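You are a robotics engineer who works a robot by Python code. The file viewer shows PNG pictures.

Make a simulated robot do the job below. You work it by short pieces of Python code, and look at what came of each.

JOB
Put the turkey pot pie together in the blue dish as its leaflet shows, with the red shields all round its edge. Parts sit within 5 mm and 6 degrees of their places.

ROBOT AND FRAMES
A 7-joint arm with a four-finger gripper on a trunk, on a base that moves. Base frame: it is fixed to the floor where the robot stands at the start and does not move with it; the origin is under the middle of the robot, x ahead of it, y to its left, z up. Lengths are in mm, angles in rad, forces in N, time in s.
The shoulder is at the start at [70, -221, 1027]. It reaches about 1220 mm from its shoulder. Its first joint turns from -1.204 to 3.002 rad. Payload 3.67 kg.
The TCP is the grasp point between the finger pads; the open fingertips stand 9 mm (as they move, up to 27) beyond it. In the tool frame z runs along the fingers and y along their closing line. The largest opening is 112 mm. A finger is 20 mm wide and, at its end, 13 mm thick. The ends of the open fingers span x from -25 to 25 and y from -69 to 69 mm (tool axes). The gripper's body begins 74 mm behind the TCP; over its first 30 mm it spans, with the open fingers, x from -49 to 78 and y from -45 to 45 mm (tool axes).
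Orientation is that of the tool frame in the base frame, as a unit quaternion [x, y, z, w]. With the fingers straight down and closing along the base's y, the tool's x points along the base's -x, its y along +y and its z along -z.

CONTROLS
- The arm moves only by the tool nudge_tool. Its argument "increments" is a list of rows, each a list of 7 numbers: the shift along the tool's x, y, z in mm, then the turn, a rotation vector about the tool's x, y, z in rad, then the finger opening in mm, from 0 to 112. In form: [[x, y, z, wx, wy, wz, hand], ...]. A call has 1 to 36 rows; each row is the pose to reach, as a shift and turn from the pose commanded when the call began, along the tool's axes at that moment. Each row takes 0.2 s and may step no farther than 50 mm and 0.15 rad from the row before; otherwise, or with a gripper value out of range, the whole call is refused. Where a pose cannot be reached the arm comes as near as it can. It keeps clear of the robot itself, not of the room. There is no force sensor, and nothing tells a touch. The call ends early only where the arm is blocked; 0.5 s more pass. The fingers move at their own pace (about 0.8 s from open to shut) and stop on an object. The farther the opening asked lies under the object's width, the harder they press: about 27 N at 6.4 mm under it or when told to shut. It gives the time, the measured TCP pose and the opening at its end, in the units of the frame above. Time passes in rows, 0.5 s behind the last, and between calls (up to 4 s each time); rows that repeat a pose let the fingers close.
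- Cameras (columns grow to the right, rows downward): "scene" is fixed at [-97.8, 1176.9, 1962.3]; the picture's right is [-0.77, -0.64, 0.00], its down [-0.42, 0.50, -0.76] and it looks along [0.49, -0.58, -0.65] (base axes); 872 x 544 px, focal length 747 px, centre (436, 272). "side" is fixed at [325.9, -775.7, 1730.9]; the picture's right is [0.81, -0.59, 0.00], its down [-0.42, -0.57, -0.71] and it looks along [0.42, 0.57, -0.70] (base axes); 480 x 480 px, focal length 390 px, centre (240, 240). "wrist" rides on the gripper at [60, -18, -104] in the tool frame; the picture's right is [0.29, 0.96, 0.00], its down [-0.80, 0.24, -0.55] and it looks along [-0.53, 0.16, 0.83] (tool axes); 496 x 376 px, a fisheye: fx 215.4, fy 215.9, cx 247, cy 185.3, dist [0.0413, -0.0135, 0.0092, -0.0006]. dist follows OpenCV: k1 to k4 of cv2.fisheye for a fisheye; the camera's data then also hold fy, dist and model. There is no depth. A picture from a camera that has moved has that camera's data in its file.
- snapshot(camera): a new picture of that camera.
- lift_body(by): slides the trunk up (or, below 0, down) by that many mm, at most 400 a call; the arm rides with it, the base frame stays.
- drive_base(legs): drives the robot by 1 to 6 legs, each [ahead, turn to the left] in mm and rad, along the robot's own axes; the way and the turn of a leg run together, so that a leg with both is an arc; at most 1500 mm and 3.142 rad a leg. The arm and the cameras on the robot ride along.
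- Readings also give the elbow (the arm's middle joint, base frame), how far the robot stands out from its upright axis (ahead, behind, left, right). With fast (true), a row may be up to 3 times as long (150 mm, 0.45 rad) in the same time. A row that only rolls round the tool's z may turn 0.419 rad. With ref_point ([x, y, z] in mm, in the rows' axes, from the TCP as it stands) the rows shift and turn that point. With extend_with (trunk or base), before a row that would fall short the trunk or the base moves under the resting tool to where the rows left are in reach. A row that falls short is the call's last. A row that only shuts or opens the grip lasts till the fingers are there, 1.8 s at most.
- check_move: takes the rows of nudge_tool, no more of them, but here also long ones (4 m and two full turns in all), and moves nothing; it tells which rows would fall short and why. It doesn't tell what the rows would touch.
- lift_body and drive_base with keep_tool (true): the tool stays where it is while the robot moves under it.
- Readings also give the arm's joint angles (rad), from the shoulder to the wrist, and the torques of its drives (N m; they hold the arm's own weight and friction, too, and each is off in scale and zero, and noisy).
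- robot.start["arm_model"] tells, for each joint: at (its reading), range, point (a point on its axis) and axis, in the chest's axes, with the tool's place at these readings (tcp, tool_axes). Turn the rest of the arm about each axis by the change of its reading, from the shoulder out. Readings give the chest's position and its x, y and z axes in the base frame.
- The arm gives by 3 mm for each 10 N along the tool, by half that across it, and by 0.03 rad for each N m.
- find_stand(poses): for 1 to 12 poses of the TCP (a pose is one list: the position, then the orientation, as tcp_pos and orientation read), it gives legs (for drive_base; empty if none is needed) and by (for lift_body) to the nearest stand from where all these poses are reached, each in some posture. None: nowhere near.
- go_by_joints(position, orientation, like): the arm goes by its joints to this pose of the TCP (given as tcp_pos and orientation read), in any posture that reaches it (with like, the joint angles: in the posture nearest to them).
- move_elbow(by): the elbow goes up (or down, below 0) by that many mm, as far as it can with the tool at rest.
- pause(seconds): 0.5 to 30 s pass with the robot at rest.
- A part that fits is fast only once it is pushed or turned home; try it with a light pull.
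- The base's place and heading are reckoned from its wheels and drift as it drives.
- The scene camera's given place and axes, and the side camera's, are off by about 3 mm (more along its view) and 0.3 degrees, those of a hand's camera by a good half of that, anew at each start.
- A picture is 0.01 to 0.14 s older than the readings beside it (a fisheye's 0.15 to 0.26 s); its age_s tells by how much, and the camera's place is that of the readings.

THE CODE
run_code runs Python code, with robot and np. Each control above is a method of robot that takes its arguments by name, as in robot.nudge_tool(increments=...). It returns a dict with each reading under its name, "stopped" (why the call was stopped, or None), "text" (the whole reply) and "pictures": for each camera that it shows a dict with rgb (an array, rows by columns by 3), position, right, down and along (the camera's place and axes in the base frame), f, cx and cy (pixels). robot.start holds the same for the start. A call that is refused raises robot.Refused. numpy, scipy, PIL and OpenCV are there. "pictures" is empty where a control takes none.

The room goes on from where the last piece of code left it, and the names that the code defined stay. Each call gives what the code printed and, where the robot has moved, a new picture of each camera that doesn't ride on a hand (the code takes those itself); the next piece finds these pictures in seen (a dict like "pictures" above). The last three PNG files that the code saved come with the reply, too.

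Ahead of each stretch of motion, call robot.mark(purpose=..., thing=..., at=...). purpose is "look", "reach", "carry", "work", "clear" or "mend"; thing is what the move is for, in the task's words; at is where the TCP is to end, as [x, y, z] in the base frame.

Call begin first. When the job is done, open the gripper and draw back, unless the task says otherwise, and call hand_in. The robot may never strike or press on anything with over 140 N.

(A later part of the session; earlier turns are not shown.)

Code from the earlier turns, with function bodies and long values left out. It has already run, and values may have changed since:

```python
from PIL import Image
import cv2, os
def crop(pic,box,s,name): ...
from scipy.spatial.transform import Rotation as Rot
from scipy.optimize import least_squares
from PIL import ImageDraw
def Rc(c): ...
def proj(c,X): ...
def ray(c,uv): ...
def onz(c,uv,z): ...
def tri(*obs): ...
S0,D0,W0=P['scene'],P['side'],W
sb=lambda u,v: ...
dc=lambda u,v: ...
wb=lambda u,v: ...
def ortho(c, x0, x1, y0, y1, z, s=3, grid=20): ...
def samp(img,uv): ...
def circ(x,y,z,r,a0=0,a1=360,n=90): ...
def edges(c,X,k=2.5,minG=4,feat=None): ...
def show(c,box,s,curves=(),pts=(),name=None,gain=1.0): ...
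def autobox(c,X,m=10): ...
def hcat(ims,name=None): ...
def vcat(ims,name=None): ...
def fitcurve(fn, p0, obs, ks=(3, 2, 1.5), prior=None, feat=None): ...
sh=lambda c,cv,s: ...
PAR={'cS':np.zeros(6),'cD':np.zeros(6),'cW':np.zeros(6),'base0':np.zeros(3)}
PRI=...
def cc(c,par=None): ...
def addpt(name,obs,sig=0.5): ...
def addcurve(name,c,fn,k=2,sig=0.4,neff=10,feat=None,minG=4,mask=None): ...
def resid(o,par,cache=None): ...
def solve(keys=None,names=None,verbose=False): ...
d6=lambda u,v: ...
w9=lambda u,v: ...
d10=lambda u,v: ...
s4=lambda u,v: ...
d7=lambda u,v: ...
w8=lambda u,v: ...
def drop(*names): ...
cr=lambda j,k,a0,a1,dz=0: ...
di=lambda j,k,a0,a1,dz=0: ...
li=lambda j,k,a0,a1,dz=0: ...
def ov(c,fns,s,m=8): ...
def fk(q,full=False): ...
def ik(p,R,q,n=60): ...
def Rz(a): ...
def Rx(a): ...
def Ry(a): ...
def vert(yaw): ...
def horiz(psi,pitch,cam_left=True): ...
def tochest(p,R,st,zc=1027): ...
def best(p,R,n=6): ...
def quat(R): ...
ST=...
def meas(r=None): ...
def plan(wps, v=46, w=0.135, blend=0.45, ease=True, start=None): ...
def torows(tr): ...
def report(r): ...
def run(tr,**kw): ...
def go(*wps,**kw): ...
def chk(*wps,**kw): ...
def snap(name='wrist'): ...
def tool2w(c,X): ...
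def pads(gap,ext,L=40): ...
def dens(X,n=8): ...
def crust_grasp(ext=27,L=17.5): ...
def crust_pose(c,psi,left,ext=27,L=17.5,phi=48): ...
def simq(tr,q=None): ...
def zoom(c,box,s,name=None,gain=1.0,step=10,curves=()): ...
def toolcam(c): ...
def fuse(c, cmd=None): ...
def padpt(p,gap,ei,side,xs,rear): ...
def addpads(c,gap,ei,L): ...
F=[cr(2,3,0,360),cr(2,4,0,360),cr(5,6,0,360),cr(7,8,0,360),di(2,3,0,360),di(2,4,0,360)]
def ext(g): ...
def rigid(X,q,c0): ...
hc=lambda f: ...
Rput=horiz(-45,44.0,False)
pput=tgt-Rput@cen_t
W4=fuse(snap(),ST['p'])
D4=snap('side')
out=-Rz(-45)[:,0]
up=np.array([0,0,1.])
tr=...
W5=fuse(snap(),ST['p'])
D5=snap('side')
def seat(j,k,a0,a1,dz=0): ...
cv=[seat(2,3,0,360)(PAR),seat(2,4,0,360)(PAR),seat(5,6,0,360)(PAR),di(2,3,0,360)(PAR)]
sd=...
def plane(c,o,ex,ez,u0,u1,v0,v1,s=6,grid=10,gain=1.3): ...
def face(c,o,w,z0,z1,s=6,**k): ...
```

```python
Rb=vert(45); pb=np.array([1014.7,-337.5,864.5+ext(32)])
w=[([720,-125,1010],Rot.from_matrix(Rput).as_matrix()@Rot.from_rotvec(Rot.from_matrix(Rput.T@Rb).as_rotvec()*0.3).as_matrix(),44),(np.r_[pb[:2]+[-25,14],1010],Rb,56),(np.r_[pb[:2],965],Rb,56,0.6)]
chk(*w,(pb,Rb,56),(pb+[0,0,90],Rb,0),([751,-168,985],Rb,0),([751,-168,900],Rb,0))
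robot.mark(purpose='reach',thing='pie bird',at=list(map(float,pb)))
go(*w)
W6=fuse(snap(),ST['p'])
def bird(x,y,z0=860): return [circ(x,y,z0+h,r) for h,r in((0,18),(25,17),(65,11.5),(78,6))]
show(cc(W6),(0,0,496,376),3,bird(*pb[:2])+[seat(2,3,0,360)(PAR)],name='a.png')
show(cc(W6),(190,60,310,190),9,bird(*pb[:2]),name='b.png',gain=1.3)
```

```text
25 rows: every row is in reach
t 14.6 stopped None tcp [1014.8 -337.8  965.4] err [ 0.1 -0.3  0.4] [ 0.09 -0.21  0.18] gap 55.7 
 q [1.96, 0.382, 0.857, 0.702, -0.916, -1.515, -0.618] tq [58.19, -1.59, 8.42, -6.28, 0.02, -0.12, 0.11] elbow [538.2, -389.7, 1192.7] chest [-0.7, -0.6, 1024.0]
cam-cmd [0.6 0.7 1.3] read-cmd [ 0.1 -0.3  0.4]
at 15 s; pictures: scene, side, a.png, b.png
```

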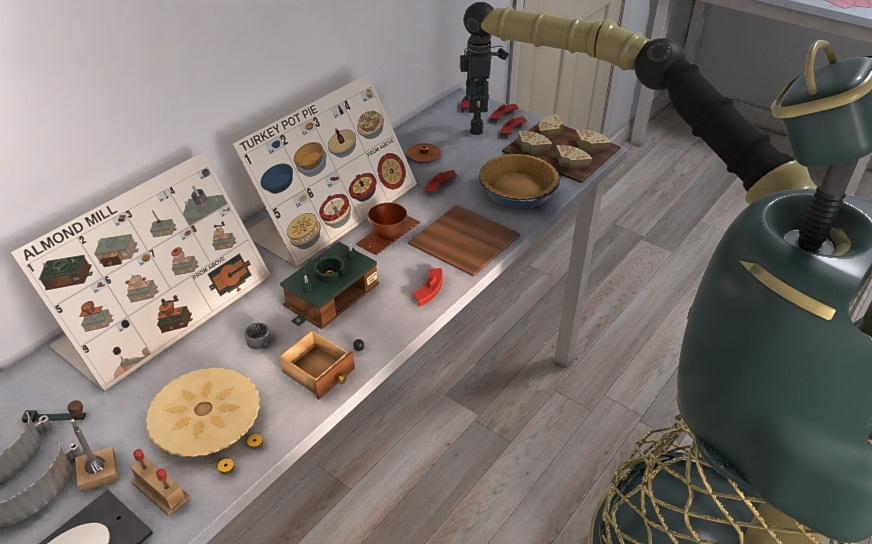

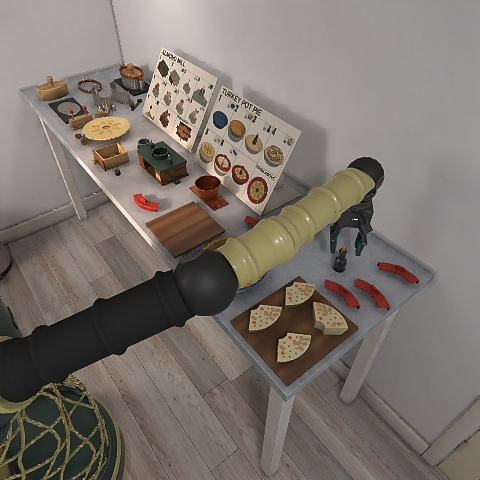

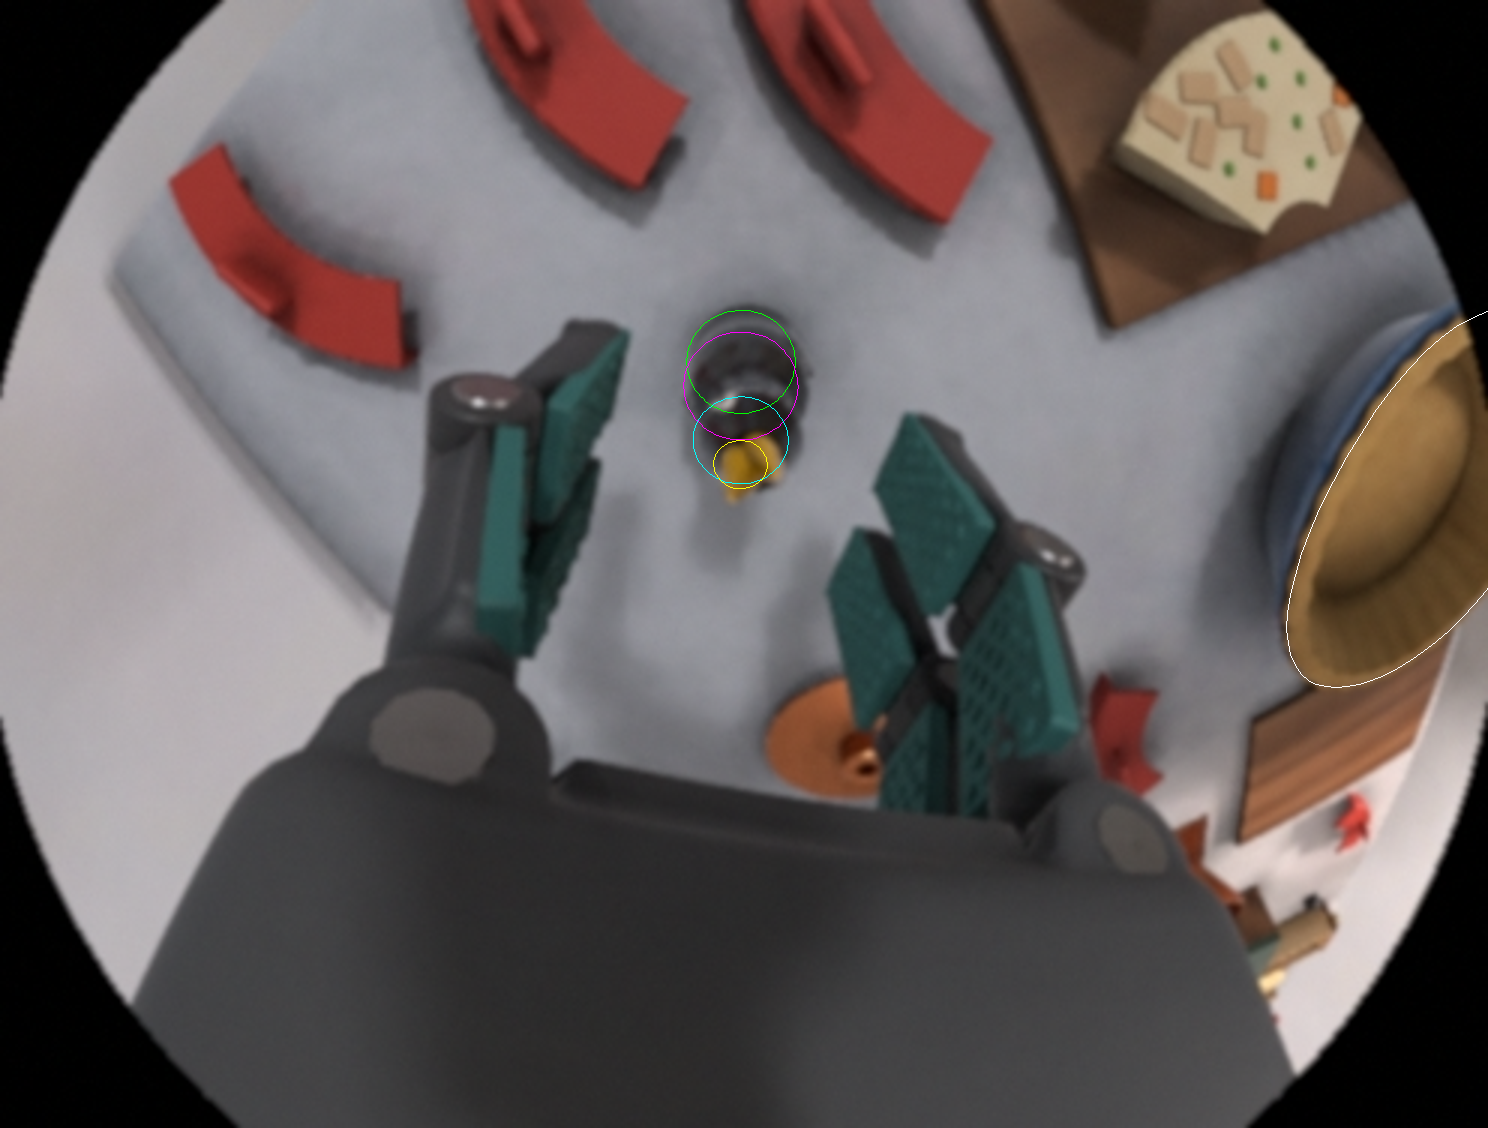

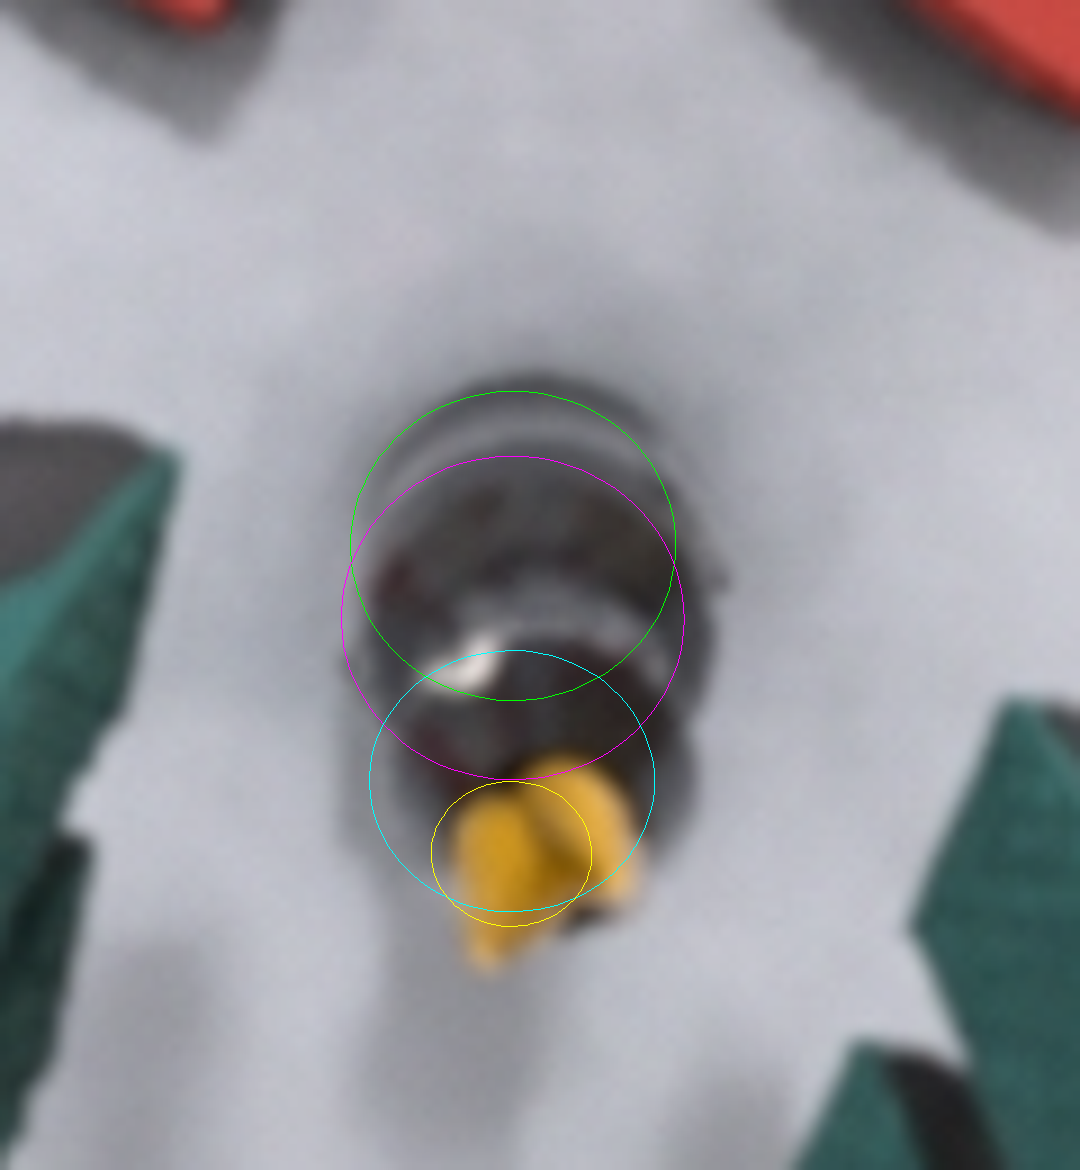

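```python
addpt('A',[(W6,(1113/3,330/3))],.7); addpt('knob',[(W6,(866/3,766/3))],.7); addpt('cb3',[(W6,(1252/3,718/3))],.8)
addcurve('se_i',W6,seat(2,4,-10,90),2)
sd=solve()
print(PAR['A'],PAR['cb3'],PAR['cW'],PAR[W6['jit']],PAR['seat'])
a=onz(cc(W6),[190+537/9,60+527/9],860)[0]; b=onz(cc(W6),[190+548/9,60+762/9],925)[0]; print(a,b)
pb[:2]=(a[:2]+b[:2])/2
robot.mark(purpose='reach',thing='pie bird',at=list(map(float,pb)))
tr=plan([(pb+[0,0,40],Rb,54,0.7),(pb,Rb,50,0.45)]); tr+=[(pb,Rb,40),(pb,Rb,22)]
run(tr)
W7=fuse(snap(),ST['p'])
show(cc(W7),(160,80,340,300),5,bird(*pb[:2]),name='b.png',gain=1.3)
```

```text
[ 892.486 -295.919  866.002] [829.704 -15.327 865.62 ] [ 0.358 -1.209  0.19   0.003 -0.002  0.   ] [-0.168 -0.218  0.18   0.     0.     0.001] [ 750.875 -167.854  911.049   -0.005    0.006]
[1011.312 -338.906  860.   ] [1011.307 -338.236  925.   ]
t 17.1 stopped None tcp [1010.9 -337.7  892.4] err [-0.4  0.9  1. ] [ 0.04 -0.11  0.18] gap 36.5 
 q [1.911, 0.419, 0.853, 0.792, -0.942, -1.415, -0.581] tq [59.15, -1.35, 9.51, -6.53, 0.14, -0.07, 0.01] elbow [536.3, -405.7, 1167.0] chest [1.4, -0.2, 1025.8]
cam-cmd [1.  0.3 0.5] read-cmd [-0.4  0.9  1. ]
at 17 s; pictures: scene, side, b.png
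```

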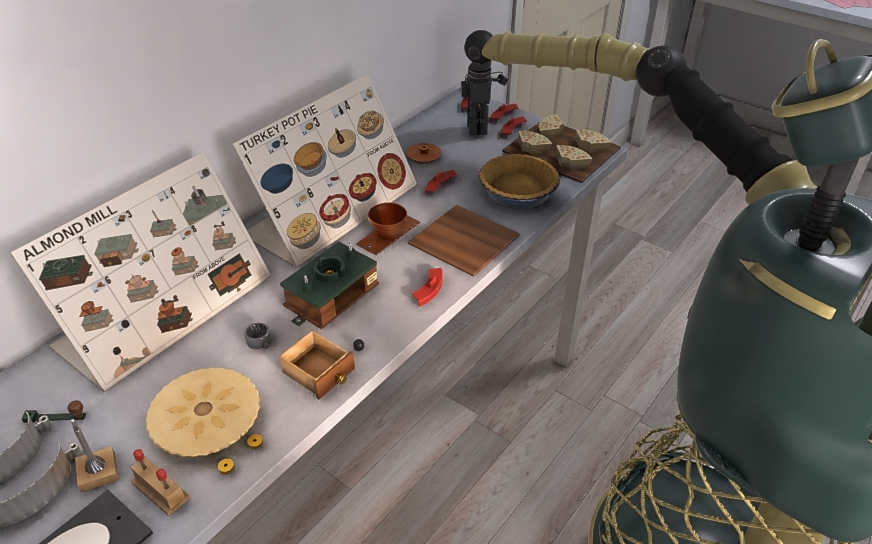

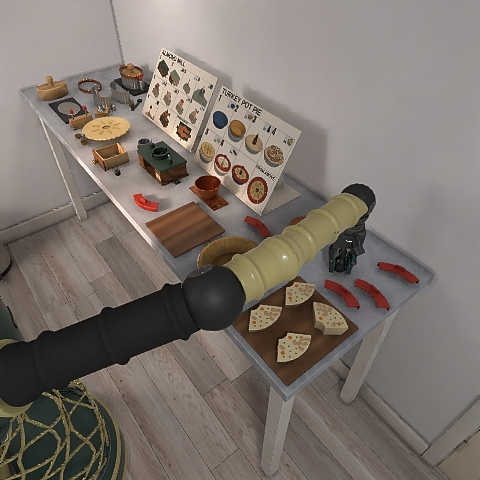

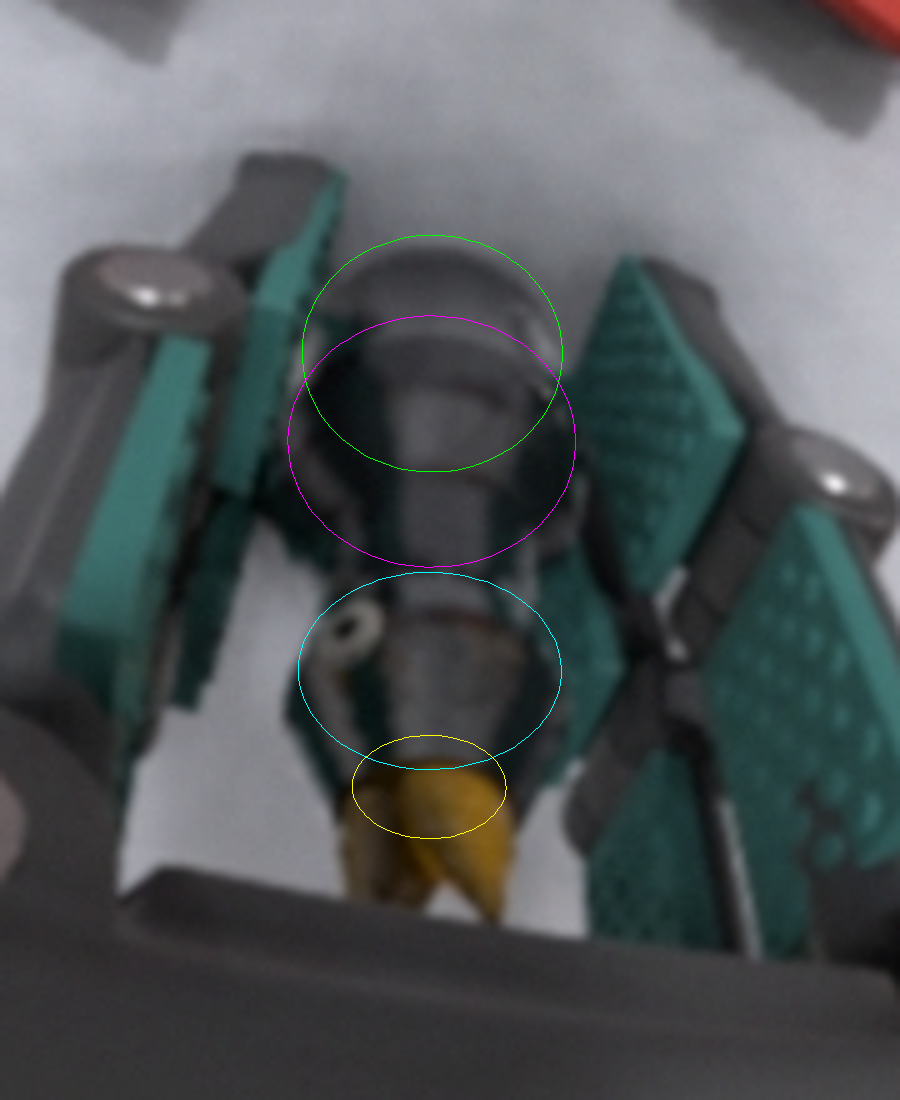

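```python
ST['p']=ST['p']+[0,0.3,0.7]; pbg=ST['p'].copy()
C=PAR['seat'][:2].copy()
robot.mark(purpose='carry',thing='pie bird',at=[float(C[0]),float(C[1]),904.])
go((pbg+[-8,5,80],Rb,22,0.8),(np.r_[C+[8,-5],975],Rb,22),(np.r_[C,935],Rb,22,0.7))
W8=fuse(snap(),ST['p']); S8=snap('scene'); D8=snap('side')
cv=[seat(2,3,0,360)(PAR),seat(2,4,0,360)(PAR),seat(5,6,0,360)(PAR)]
show(cc(W8),(0,0,496,376),3,cv+bird(*C,860+935-pbg[2]),name='a.png')
```

```text
t 19.7 stopped None tcp [ 750.8 -168.2  937.1] err [-0.1 -0.3  2.1] [ 0.09 -0.21  0.28] gap 36.5 
 q [2.3, 0.583, 0.808, 1.761, -1.011, -1.211, 0.049] tq [43.65, -4.7, 14.15, -5.85, 0.14, -0.12, -0.02] elbow [424.3, -486.5, 1308.0] chest [1.5, -0.2, 1027.1]
cam-cmd [0.2 0.  0.5] read-cmd [-0.1 -0.3  2.1]
at 20 s; pictures: scene, side, a.png
```

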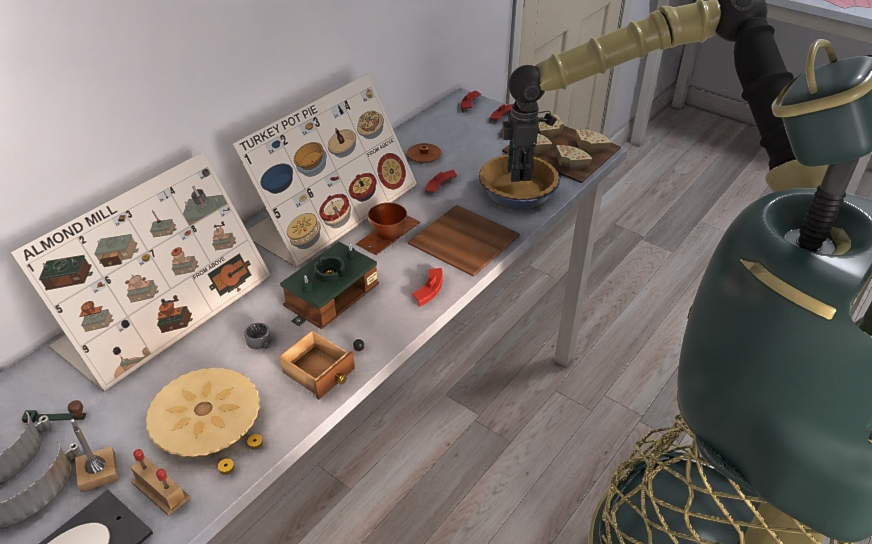

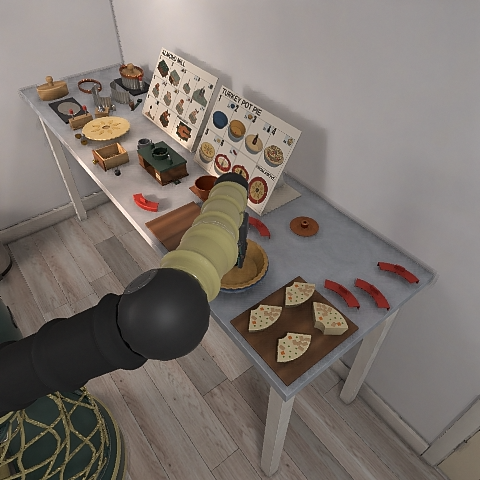

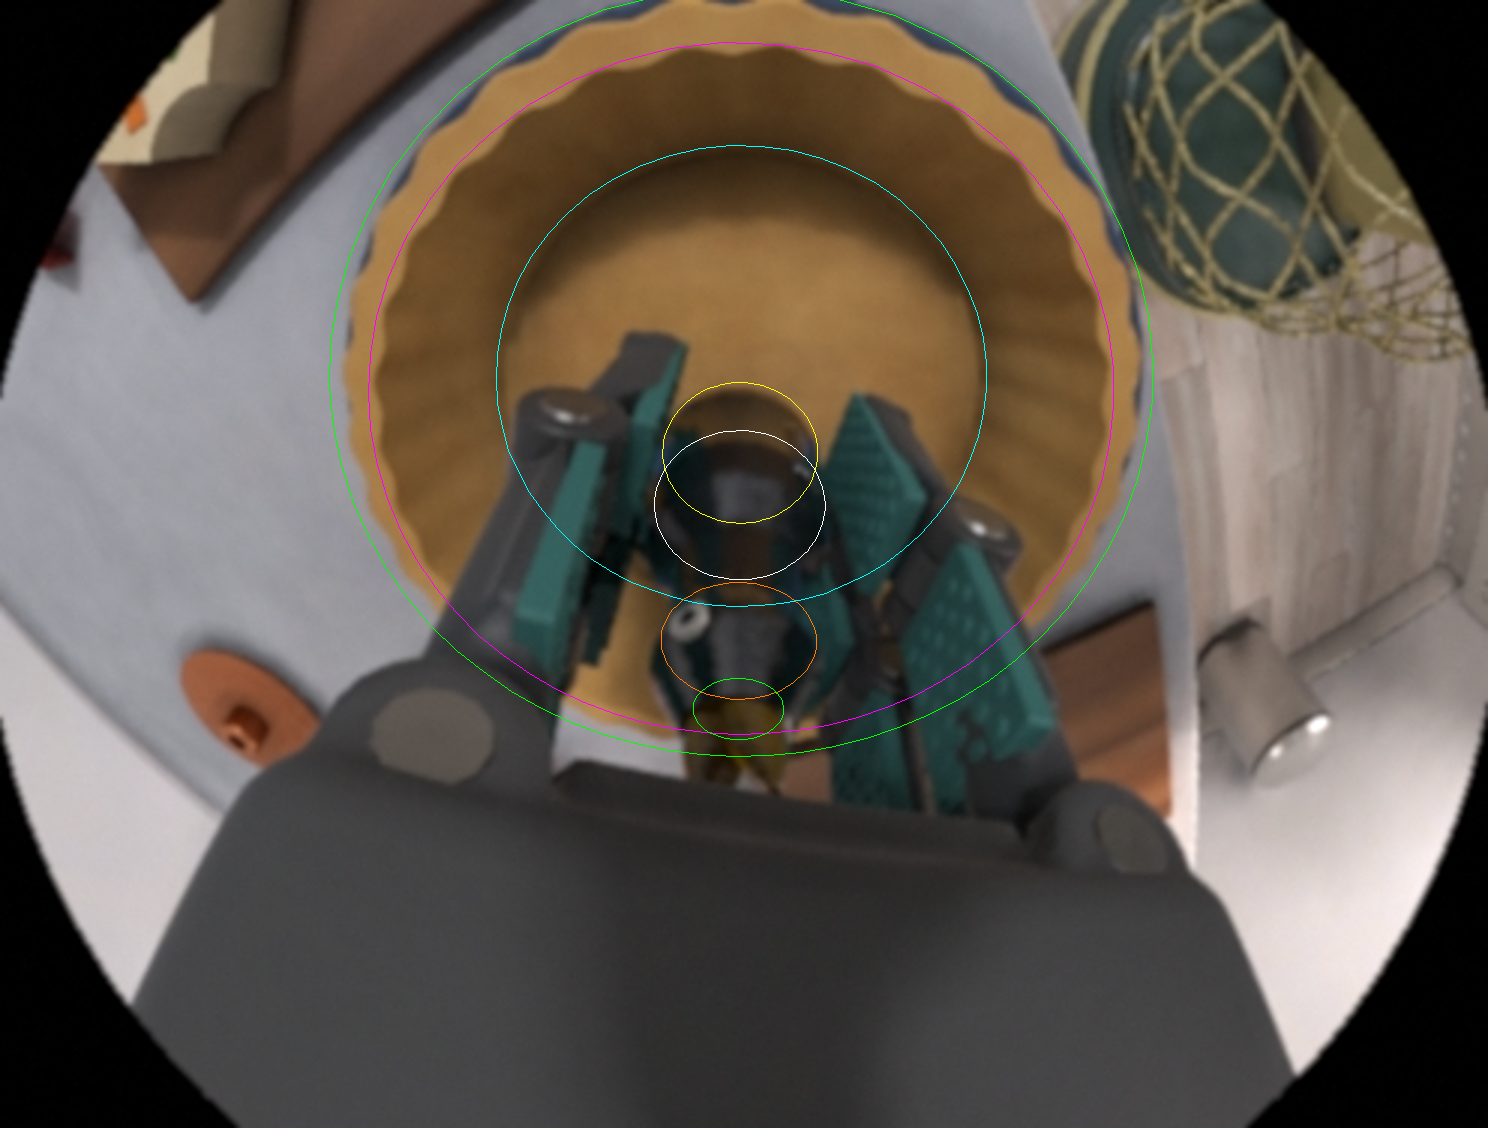

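```python
addpt('A',[(W8,(196/3,303/3))],.7); addpt('knob',[(W8,(236/3,741/3))],.7); addpt('cb1',[(W8,(1153/3,601/3))],.8)
yel=lambda a:a[...,0]-a[...,2]
def seatn(j,k,a0,a1,n=200):
    return lambda p:circ(0,0,p['crust'][j]-p['crust'][2],p['crust'][k],a0,a1,n)@Rot.from_rotvec([p['seat'][3],p['seat'][4],0]).as_matrix().T+p['seat'][:3]
PRI['seat']=(np.array([750.4,-168.7,910,0,0.]),np.array([20,20,20,.003,.003]))
for k in (5,4):
    e1=addcurve('se_i',W8,seatn(2,4,110,310),k,neff=25,sig=.4); e2=addcurve('se_o',W8,seatn(2,3,110,190),k+2,feat=yel,neff=12); e3=addcurve('se_o2',W8,seatn(2,3,235,320),k+2,feat=yel,neff=12)
    sd=solve()
for k in ['cS','cD','cW',W8['jit'],'pad','crust','dish','seat','A','B','cb1','cb2','cb3']: print(k,PAR[k],sd[k])
cv=[seat(2,3,0,360)(PAR),seat(2,4,0,360)(PAR),seat(5,6,0,360)(PAR)]
show(cc(W8),(100,0,400,260),5,cv,pts=np.vstack([e1,e2,e3]),name='a.png')
```

```text
cS [ 0.278  1.127 -0.248  0.004 -0.001 -0.001] [2.475 2.428 3.631 0.001 0.001 0.002]
cD [ 0.604  0.608  5.636  0.003 -0.001  0.001] [2.213 2.238 2.51  0.002 0.002 0.002]
cW [ 0.414 -0.783 -0.988  0.003 -0.002 -0.001] [0.223 0.432 0.787 0.002 0.001 0.001]
j8 [-0.134  1.497 -2.45   0.    -0.    -0.   ] [0.584 0.503 0.528 0.001 0.001 0.001]
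pad [24.721  5.718  1.861 45.535  8.247 26.337  1.969] [0.222 0.193 0.609 0.515 0.6   0.785 0.492]
crust [732.109  75.276 912.014  97.672  88.071 872.579  68.945 868.503  72.397] [0.688 0.609 0.779 0.216 0.195 1.144 0.565 1.224 0.746]
dish [ 749.147 -168.532  905.105  100.563   91.553  864.      73.   ] [0.75  0.669 0.836 0.563 0.28  2.    2.   ]
seat [ 750.644 -167.522  910.116   -0.001    0.   ] [0.631 0.584 0.779 0.002 0.002]
A [ 891.666 -295.423  864.298] [0.939 0.866 1.194]
B [ 644.073 -302.409  865.95 ] [1.409 1.508 2.161]
cb1 [640.774 -21.203 864.779] [0.837 0.848 1.087]
cb2 [634.626 167.503 866.283] [0.948 0.711 1.585]
cb3 [829.571 -14.893 864.706] [1.338 1.096 1.516]
at 20 s; pictures: a.png
```

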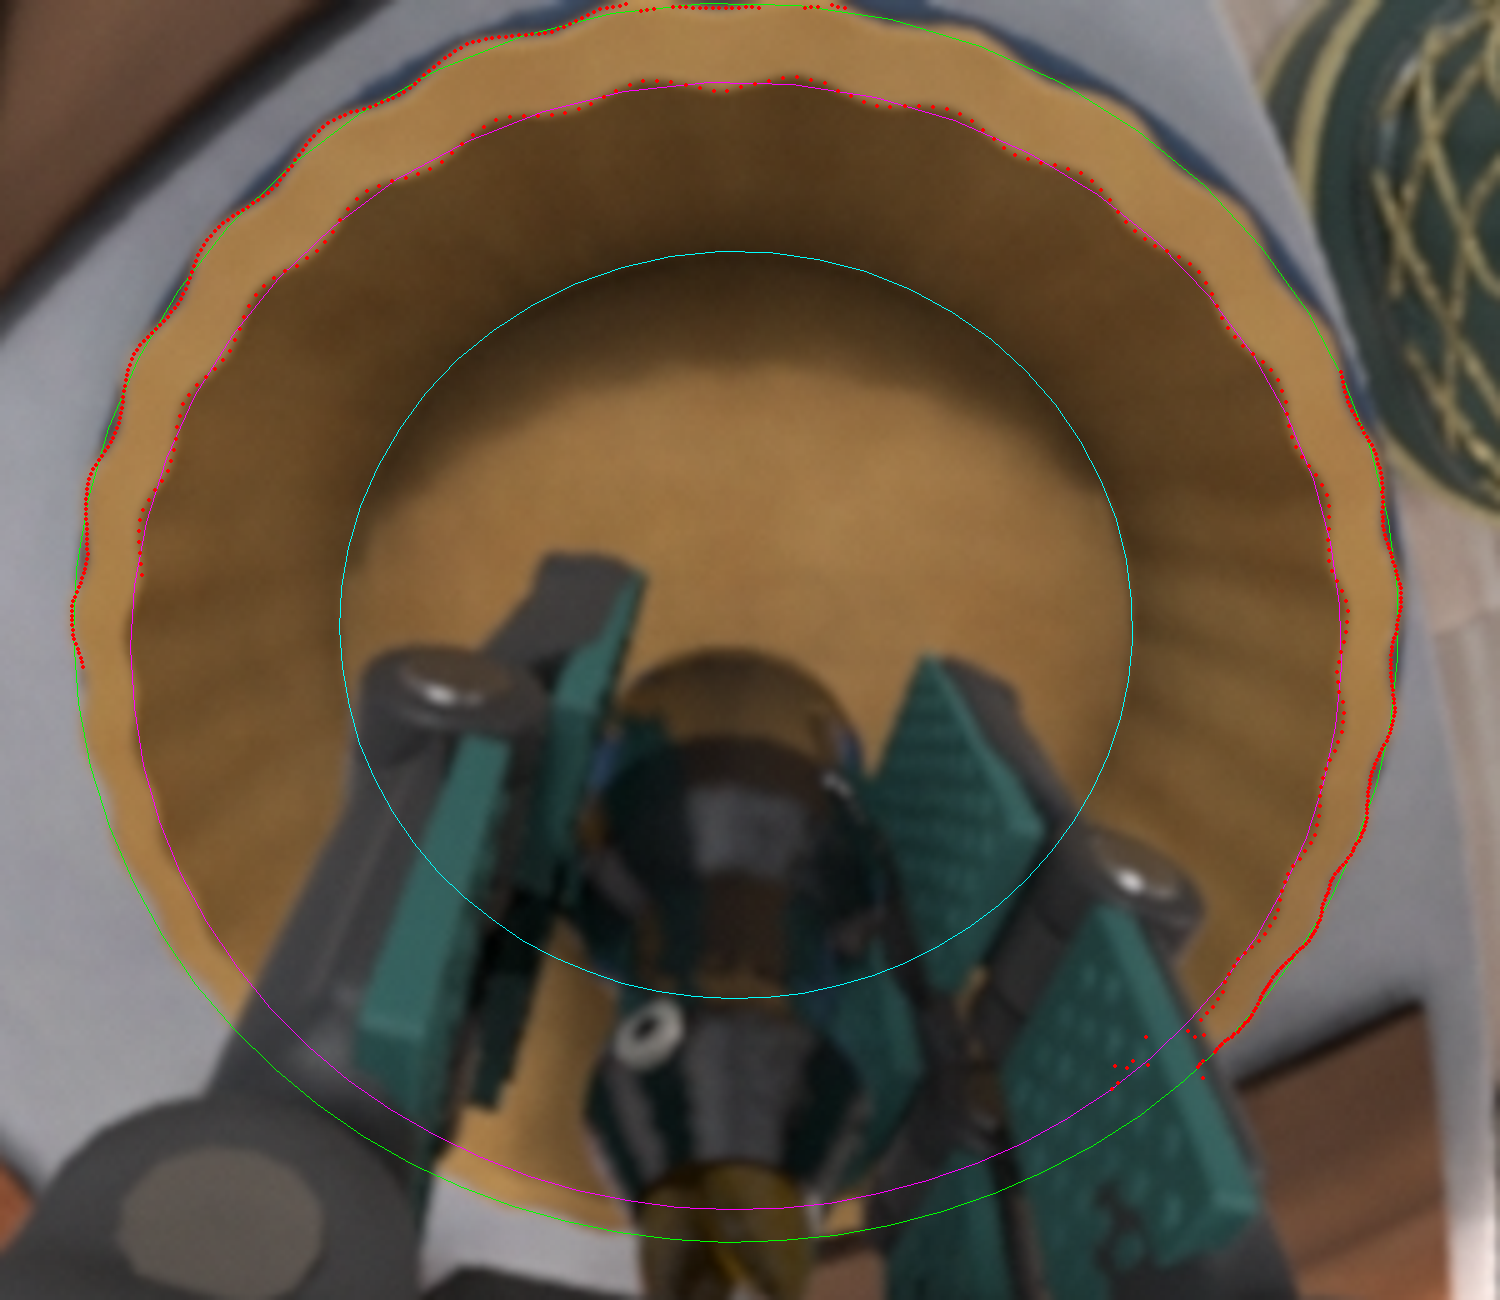

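```python
T8=cc(toolcam(W8))
def fitpts(c,sets,p0,fn,pri=None):
    # sets: list of uv arrays; fn(p,rays,i)->residuals
    R=[ray(c,s) for s in sets]
    def f(p):
        r=[fn(p,c['position'],d,i) for i,d in enumerate(R)]
        if pri is not None: r.append((p-p0)/np.array(pri))
        return np.concatenate(r)
    o=least_squares(f,p0,loss='soft_l1',f_scale=1.0); return o.x,np.std(o.fun)
def rres(x,y,z,r,o,d):
    X=o+d*((z-o[2])/d[:,2])[:,None]; return np.hypot(X[:,0]-x,X[:,1]-y)-r
e1m=e1[(e1[:,1]<195)]
for Ro in (96,97,98):
    print(Ro,fitpts(T8,[e1m,np.vstack([e2[e2[:,1]>4],e3[e3[:,1]<205]])],np.array([0,0,26,87.]),lambda p,o,d,i:rres(p[0],p[1],p[2],[p[3],Ro][i],o,d)))
zb=pbg[2]-859.5
e,n,ok=edges(T8,circ(-1,0,zb,18,-60,75,40),4)
print(zb,fitpts(T8,[e[ok]],np.array([0,0,18.]),lambda p,o,d,i:rres(p[0],p[1],zb,p[2],o,d)))
show(T8,(200,110,300,270),8,[circ(-1,0,zb,18),circ(-1,0,zb-25,17),circ(-1,0,zb-65,11.5)],pts=e[ok],name='a.png',gain=1.6)
```

```text
96 (array([ 1.082,  0.385, 27.152, 86.778]), np.float64(0.7179321222792479))
97 (array([ 0.454,  0.576, 28.522, 87.682]), np.float64(0.7254141700131924))
98 (array([-0.173,  0.766, 29.892, 88.586]), np.float64(0.7328963136467314))
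32.62495306631456 (array([-2.51 ,  0.093, 19.163]), np.float64(0.09248330911903525))
at 20 s; pictures: a.png
```

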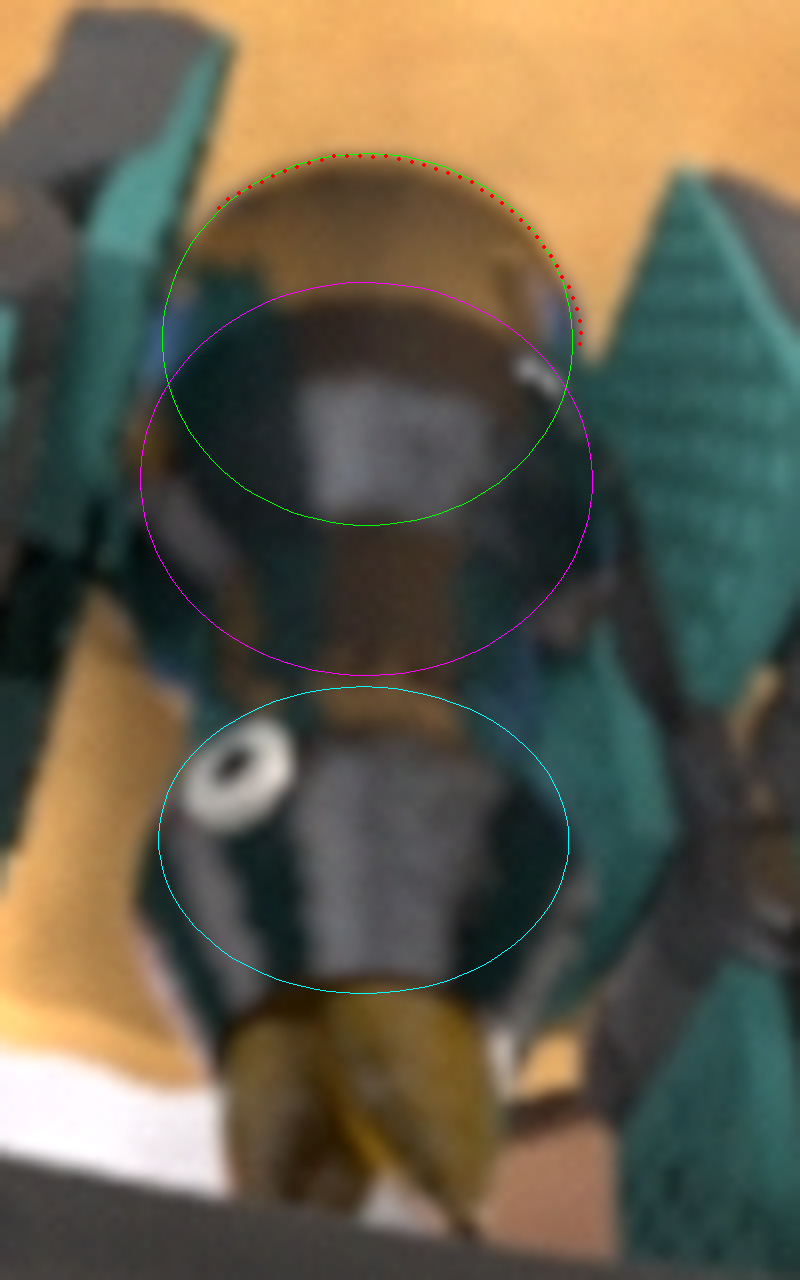

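```python
pp=np.r_[C,901.5]+Rb@[2.4,0.6,0]
robot.mark(purpose='carry',thing='pie bird',at=list(map(float,pp)))
go((pp+[0,0,8],Rb,22,0.4),(pp,Rb,22,0.12))
W9=fuse(snap(),ST['p'])
robot.mark(purpose='clear',thing='pie bird',at=list(map(float,pp+[0,0,110])))
tr=[(pp,Rb,52)]; tr+=plan([(pp+[0,0,110],Rb,70,0.8)],start=tr[-1])
run(tr)
W10=fuse(snap(),ST['p']); S10=snap('scene'); D10=snap('side')
cv=[seat(2,3,0,360)(PAR),seat(2,4,0,360)(PAR),seat(5,6,0,360)(PAR)]
show(cc(W10),(0,0,496,376),3,cv+bird(*C,868.5),name='a.png')
```

```text
t 20.9 stopped None tcp [ 748.2 -168.1  901.9] err [-0.6  1.   0.4] [ 0.04 -0.11  0.18] gap 36.5 
 q [2.269, 0.585, 0.791, 1.782, -1.044, -1.168, 0.068] tq [43.12, -4.98, 14.18, -4.78, 0.05, -0.11, -0.02] elbow [433.7, -487.8, 1295.1] chest [1.5, -0.3, 1026.7]
cam-cmd [0.5 0.6 1. ] read-cmd [-0.6  1.   0.4]
t 22.6 stopped None tcp [ 747.4 -170.5 1011.1] err [-1.4 -1.4 -0.4] [0.06 0.15 0.28] gap 70.2 
 q [2.363, 0.59, 0.857, 1.714, -0.951, -1.328, 0.017] tq [42.01, -6.63, 15.41, -6.95, 0.02, -0.1, 0.04] elbow [400.8, -486.3, 1328.6] chest [1.8, -0.6, 1027.4]
cam-cmd [0.5 1.3 0.4] read-cmd [-1.4 -1.4 -0.4]
at 23 s; pictures: scene, side, a.png
```

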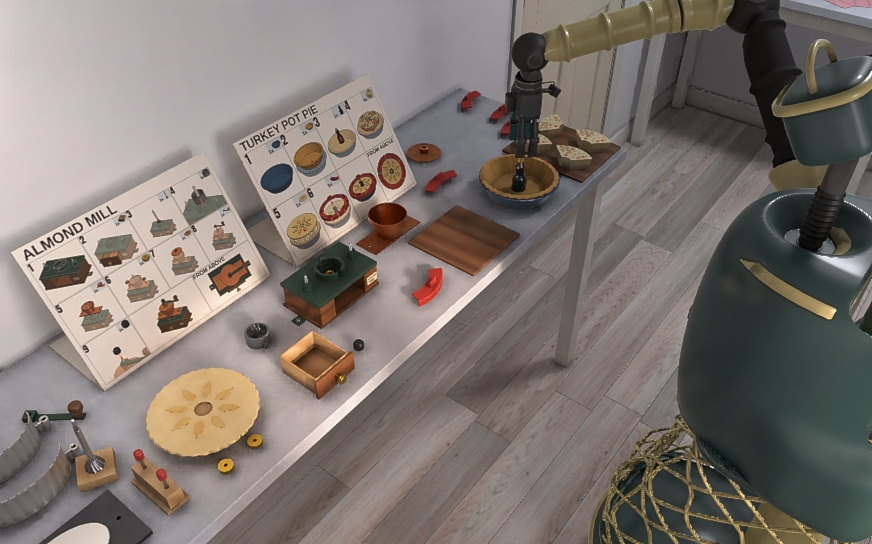

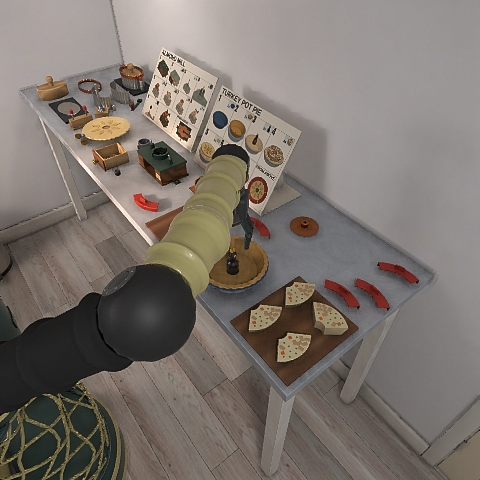

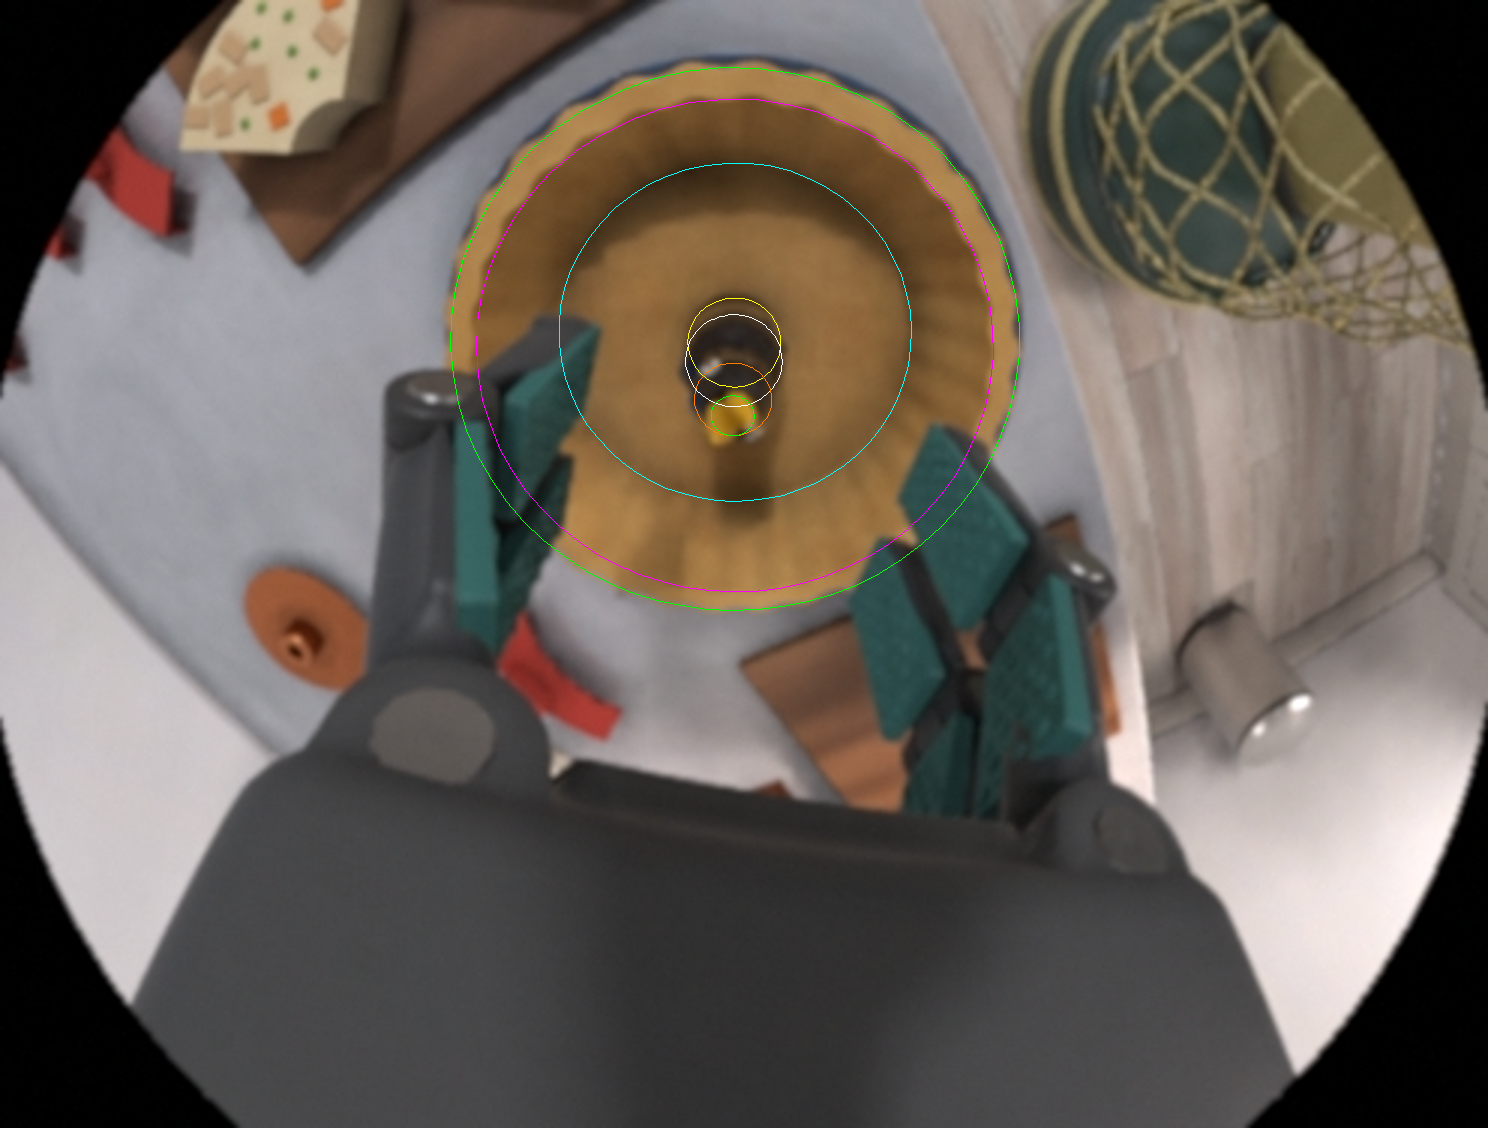

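```python
ims=[ortho(cc(c),640,920,-530,-280,898,3.2,20) for c in (D0,S10)]
hcat(ims,'a.png')
ims=[ortho(cc(c),770,910,-400,-290,898,5,20) for c in (W6,W10,W4)]
hcat(ims,'b.png')
```

```text
at 23 s; pictures: a.png, b.png
```

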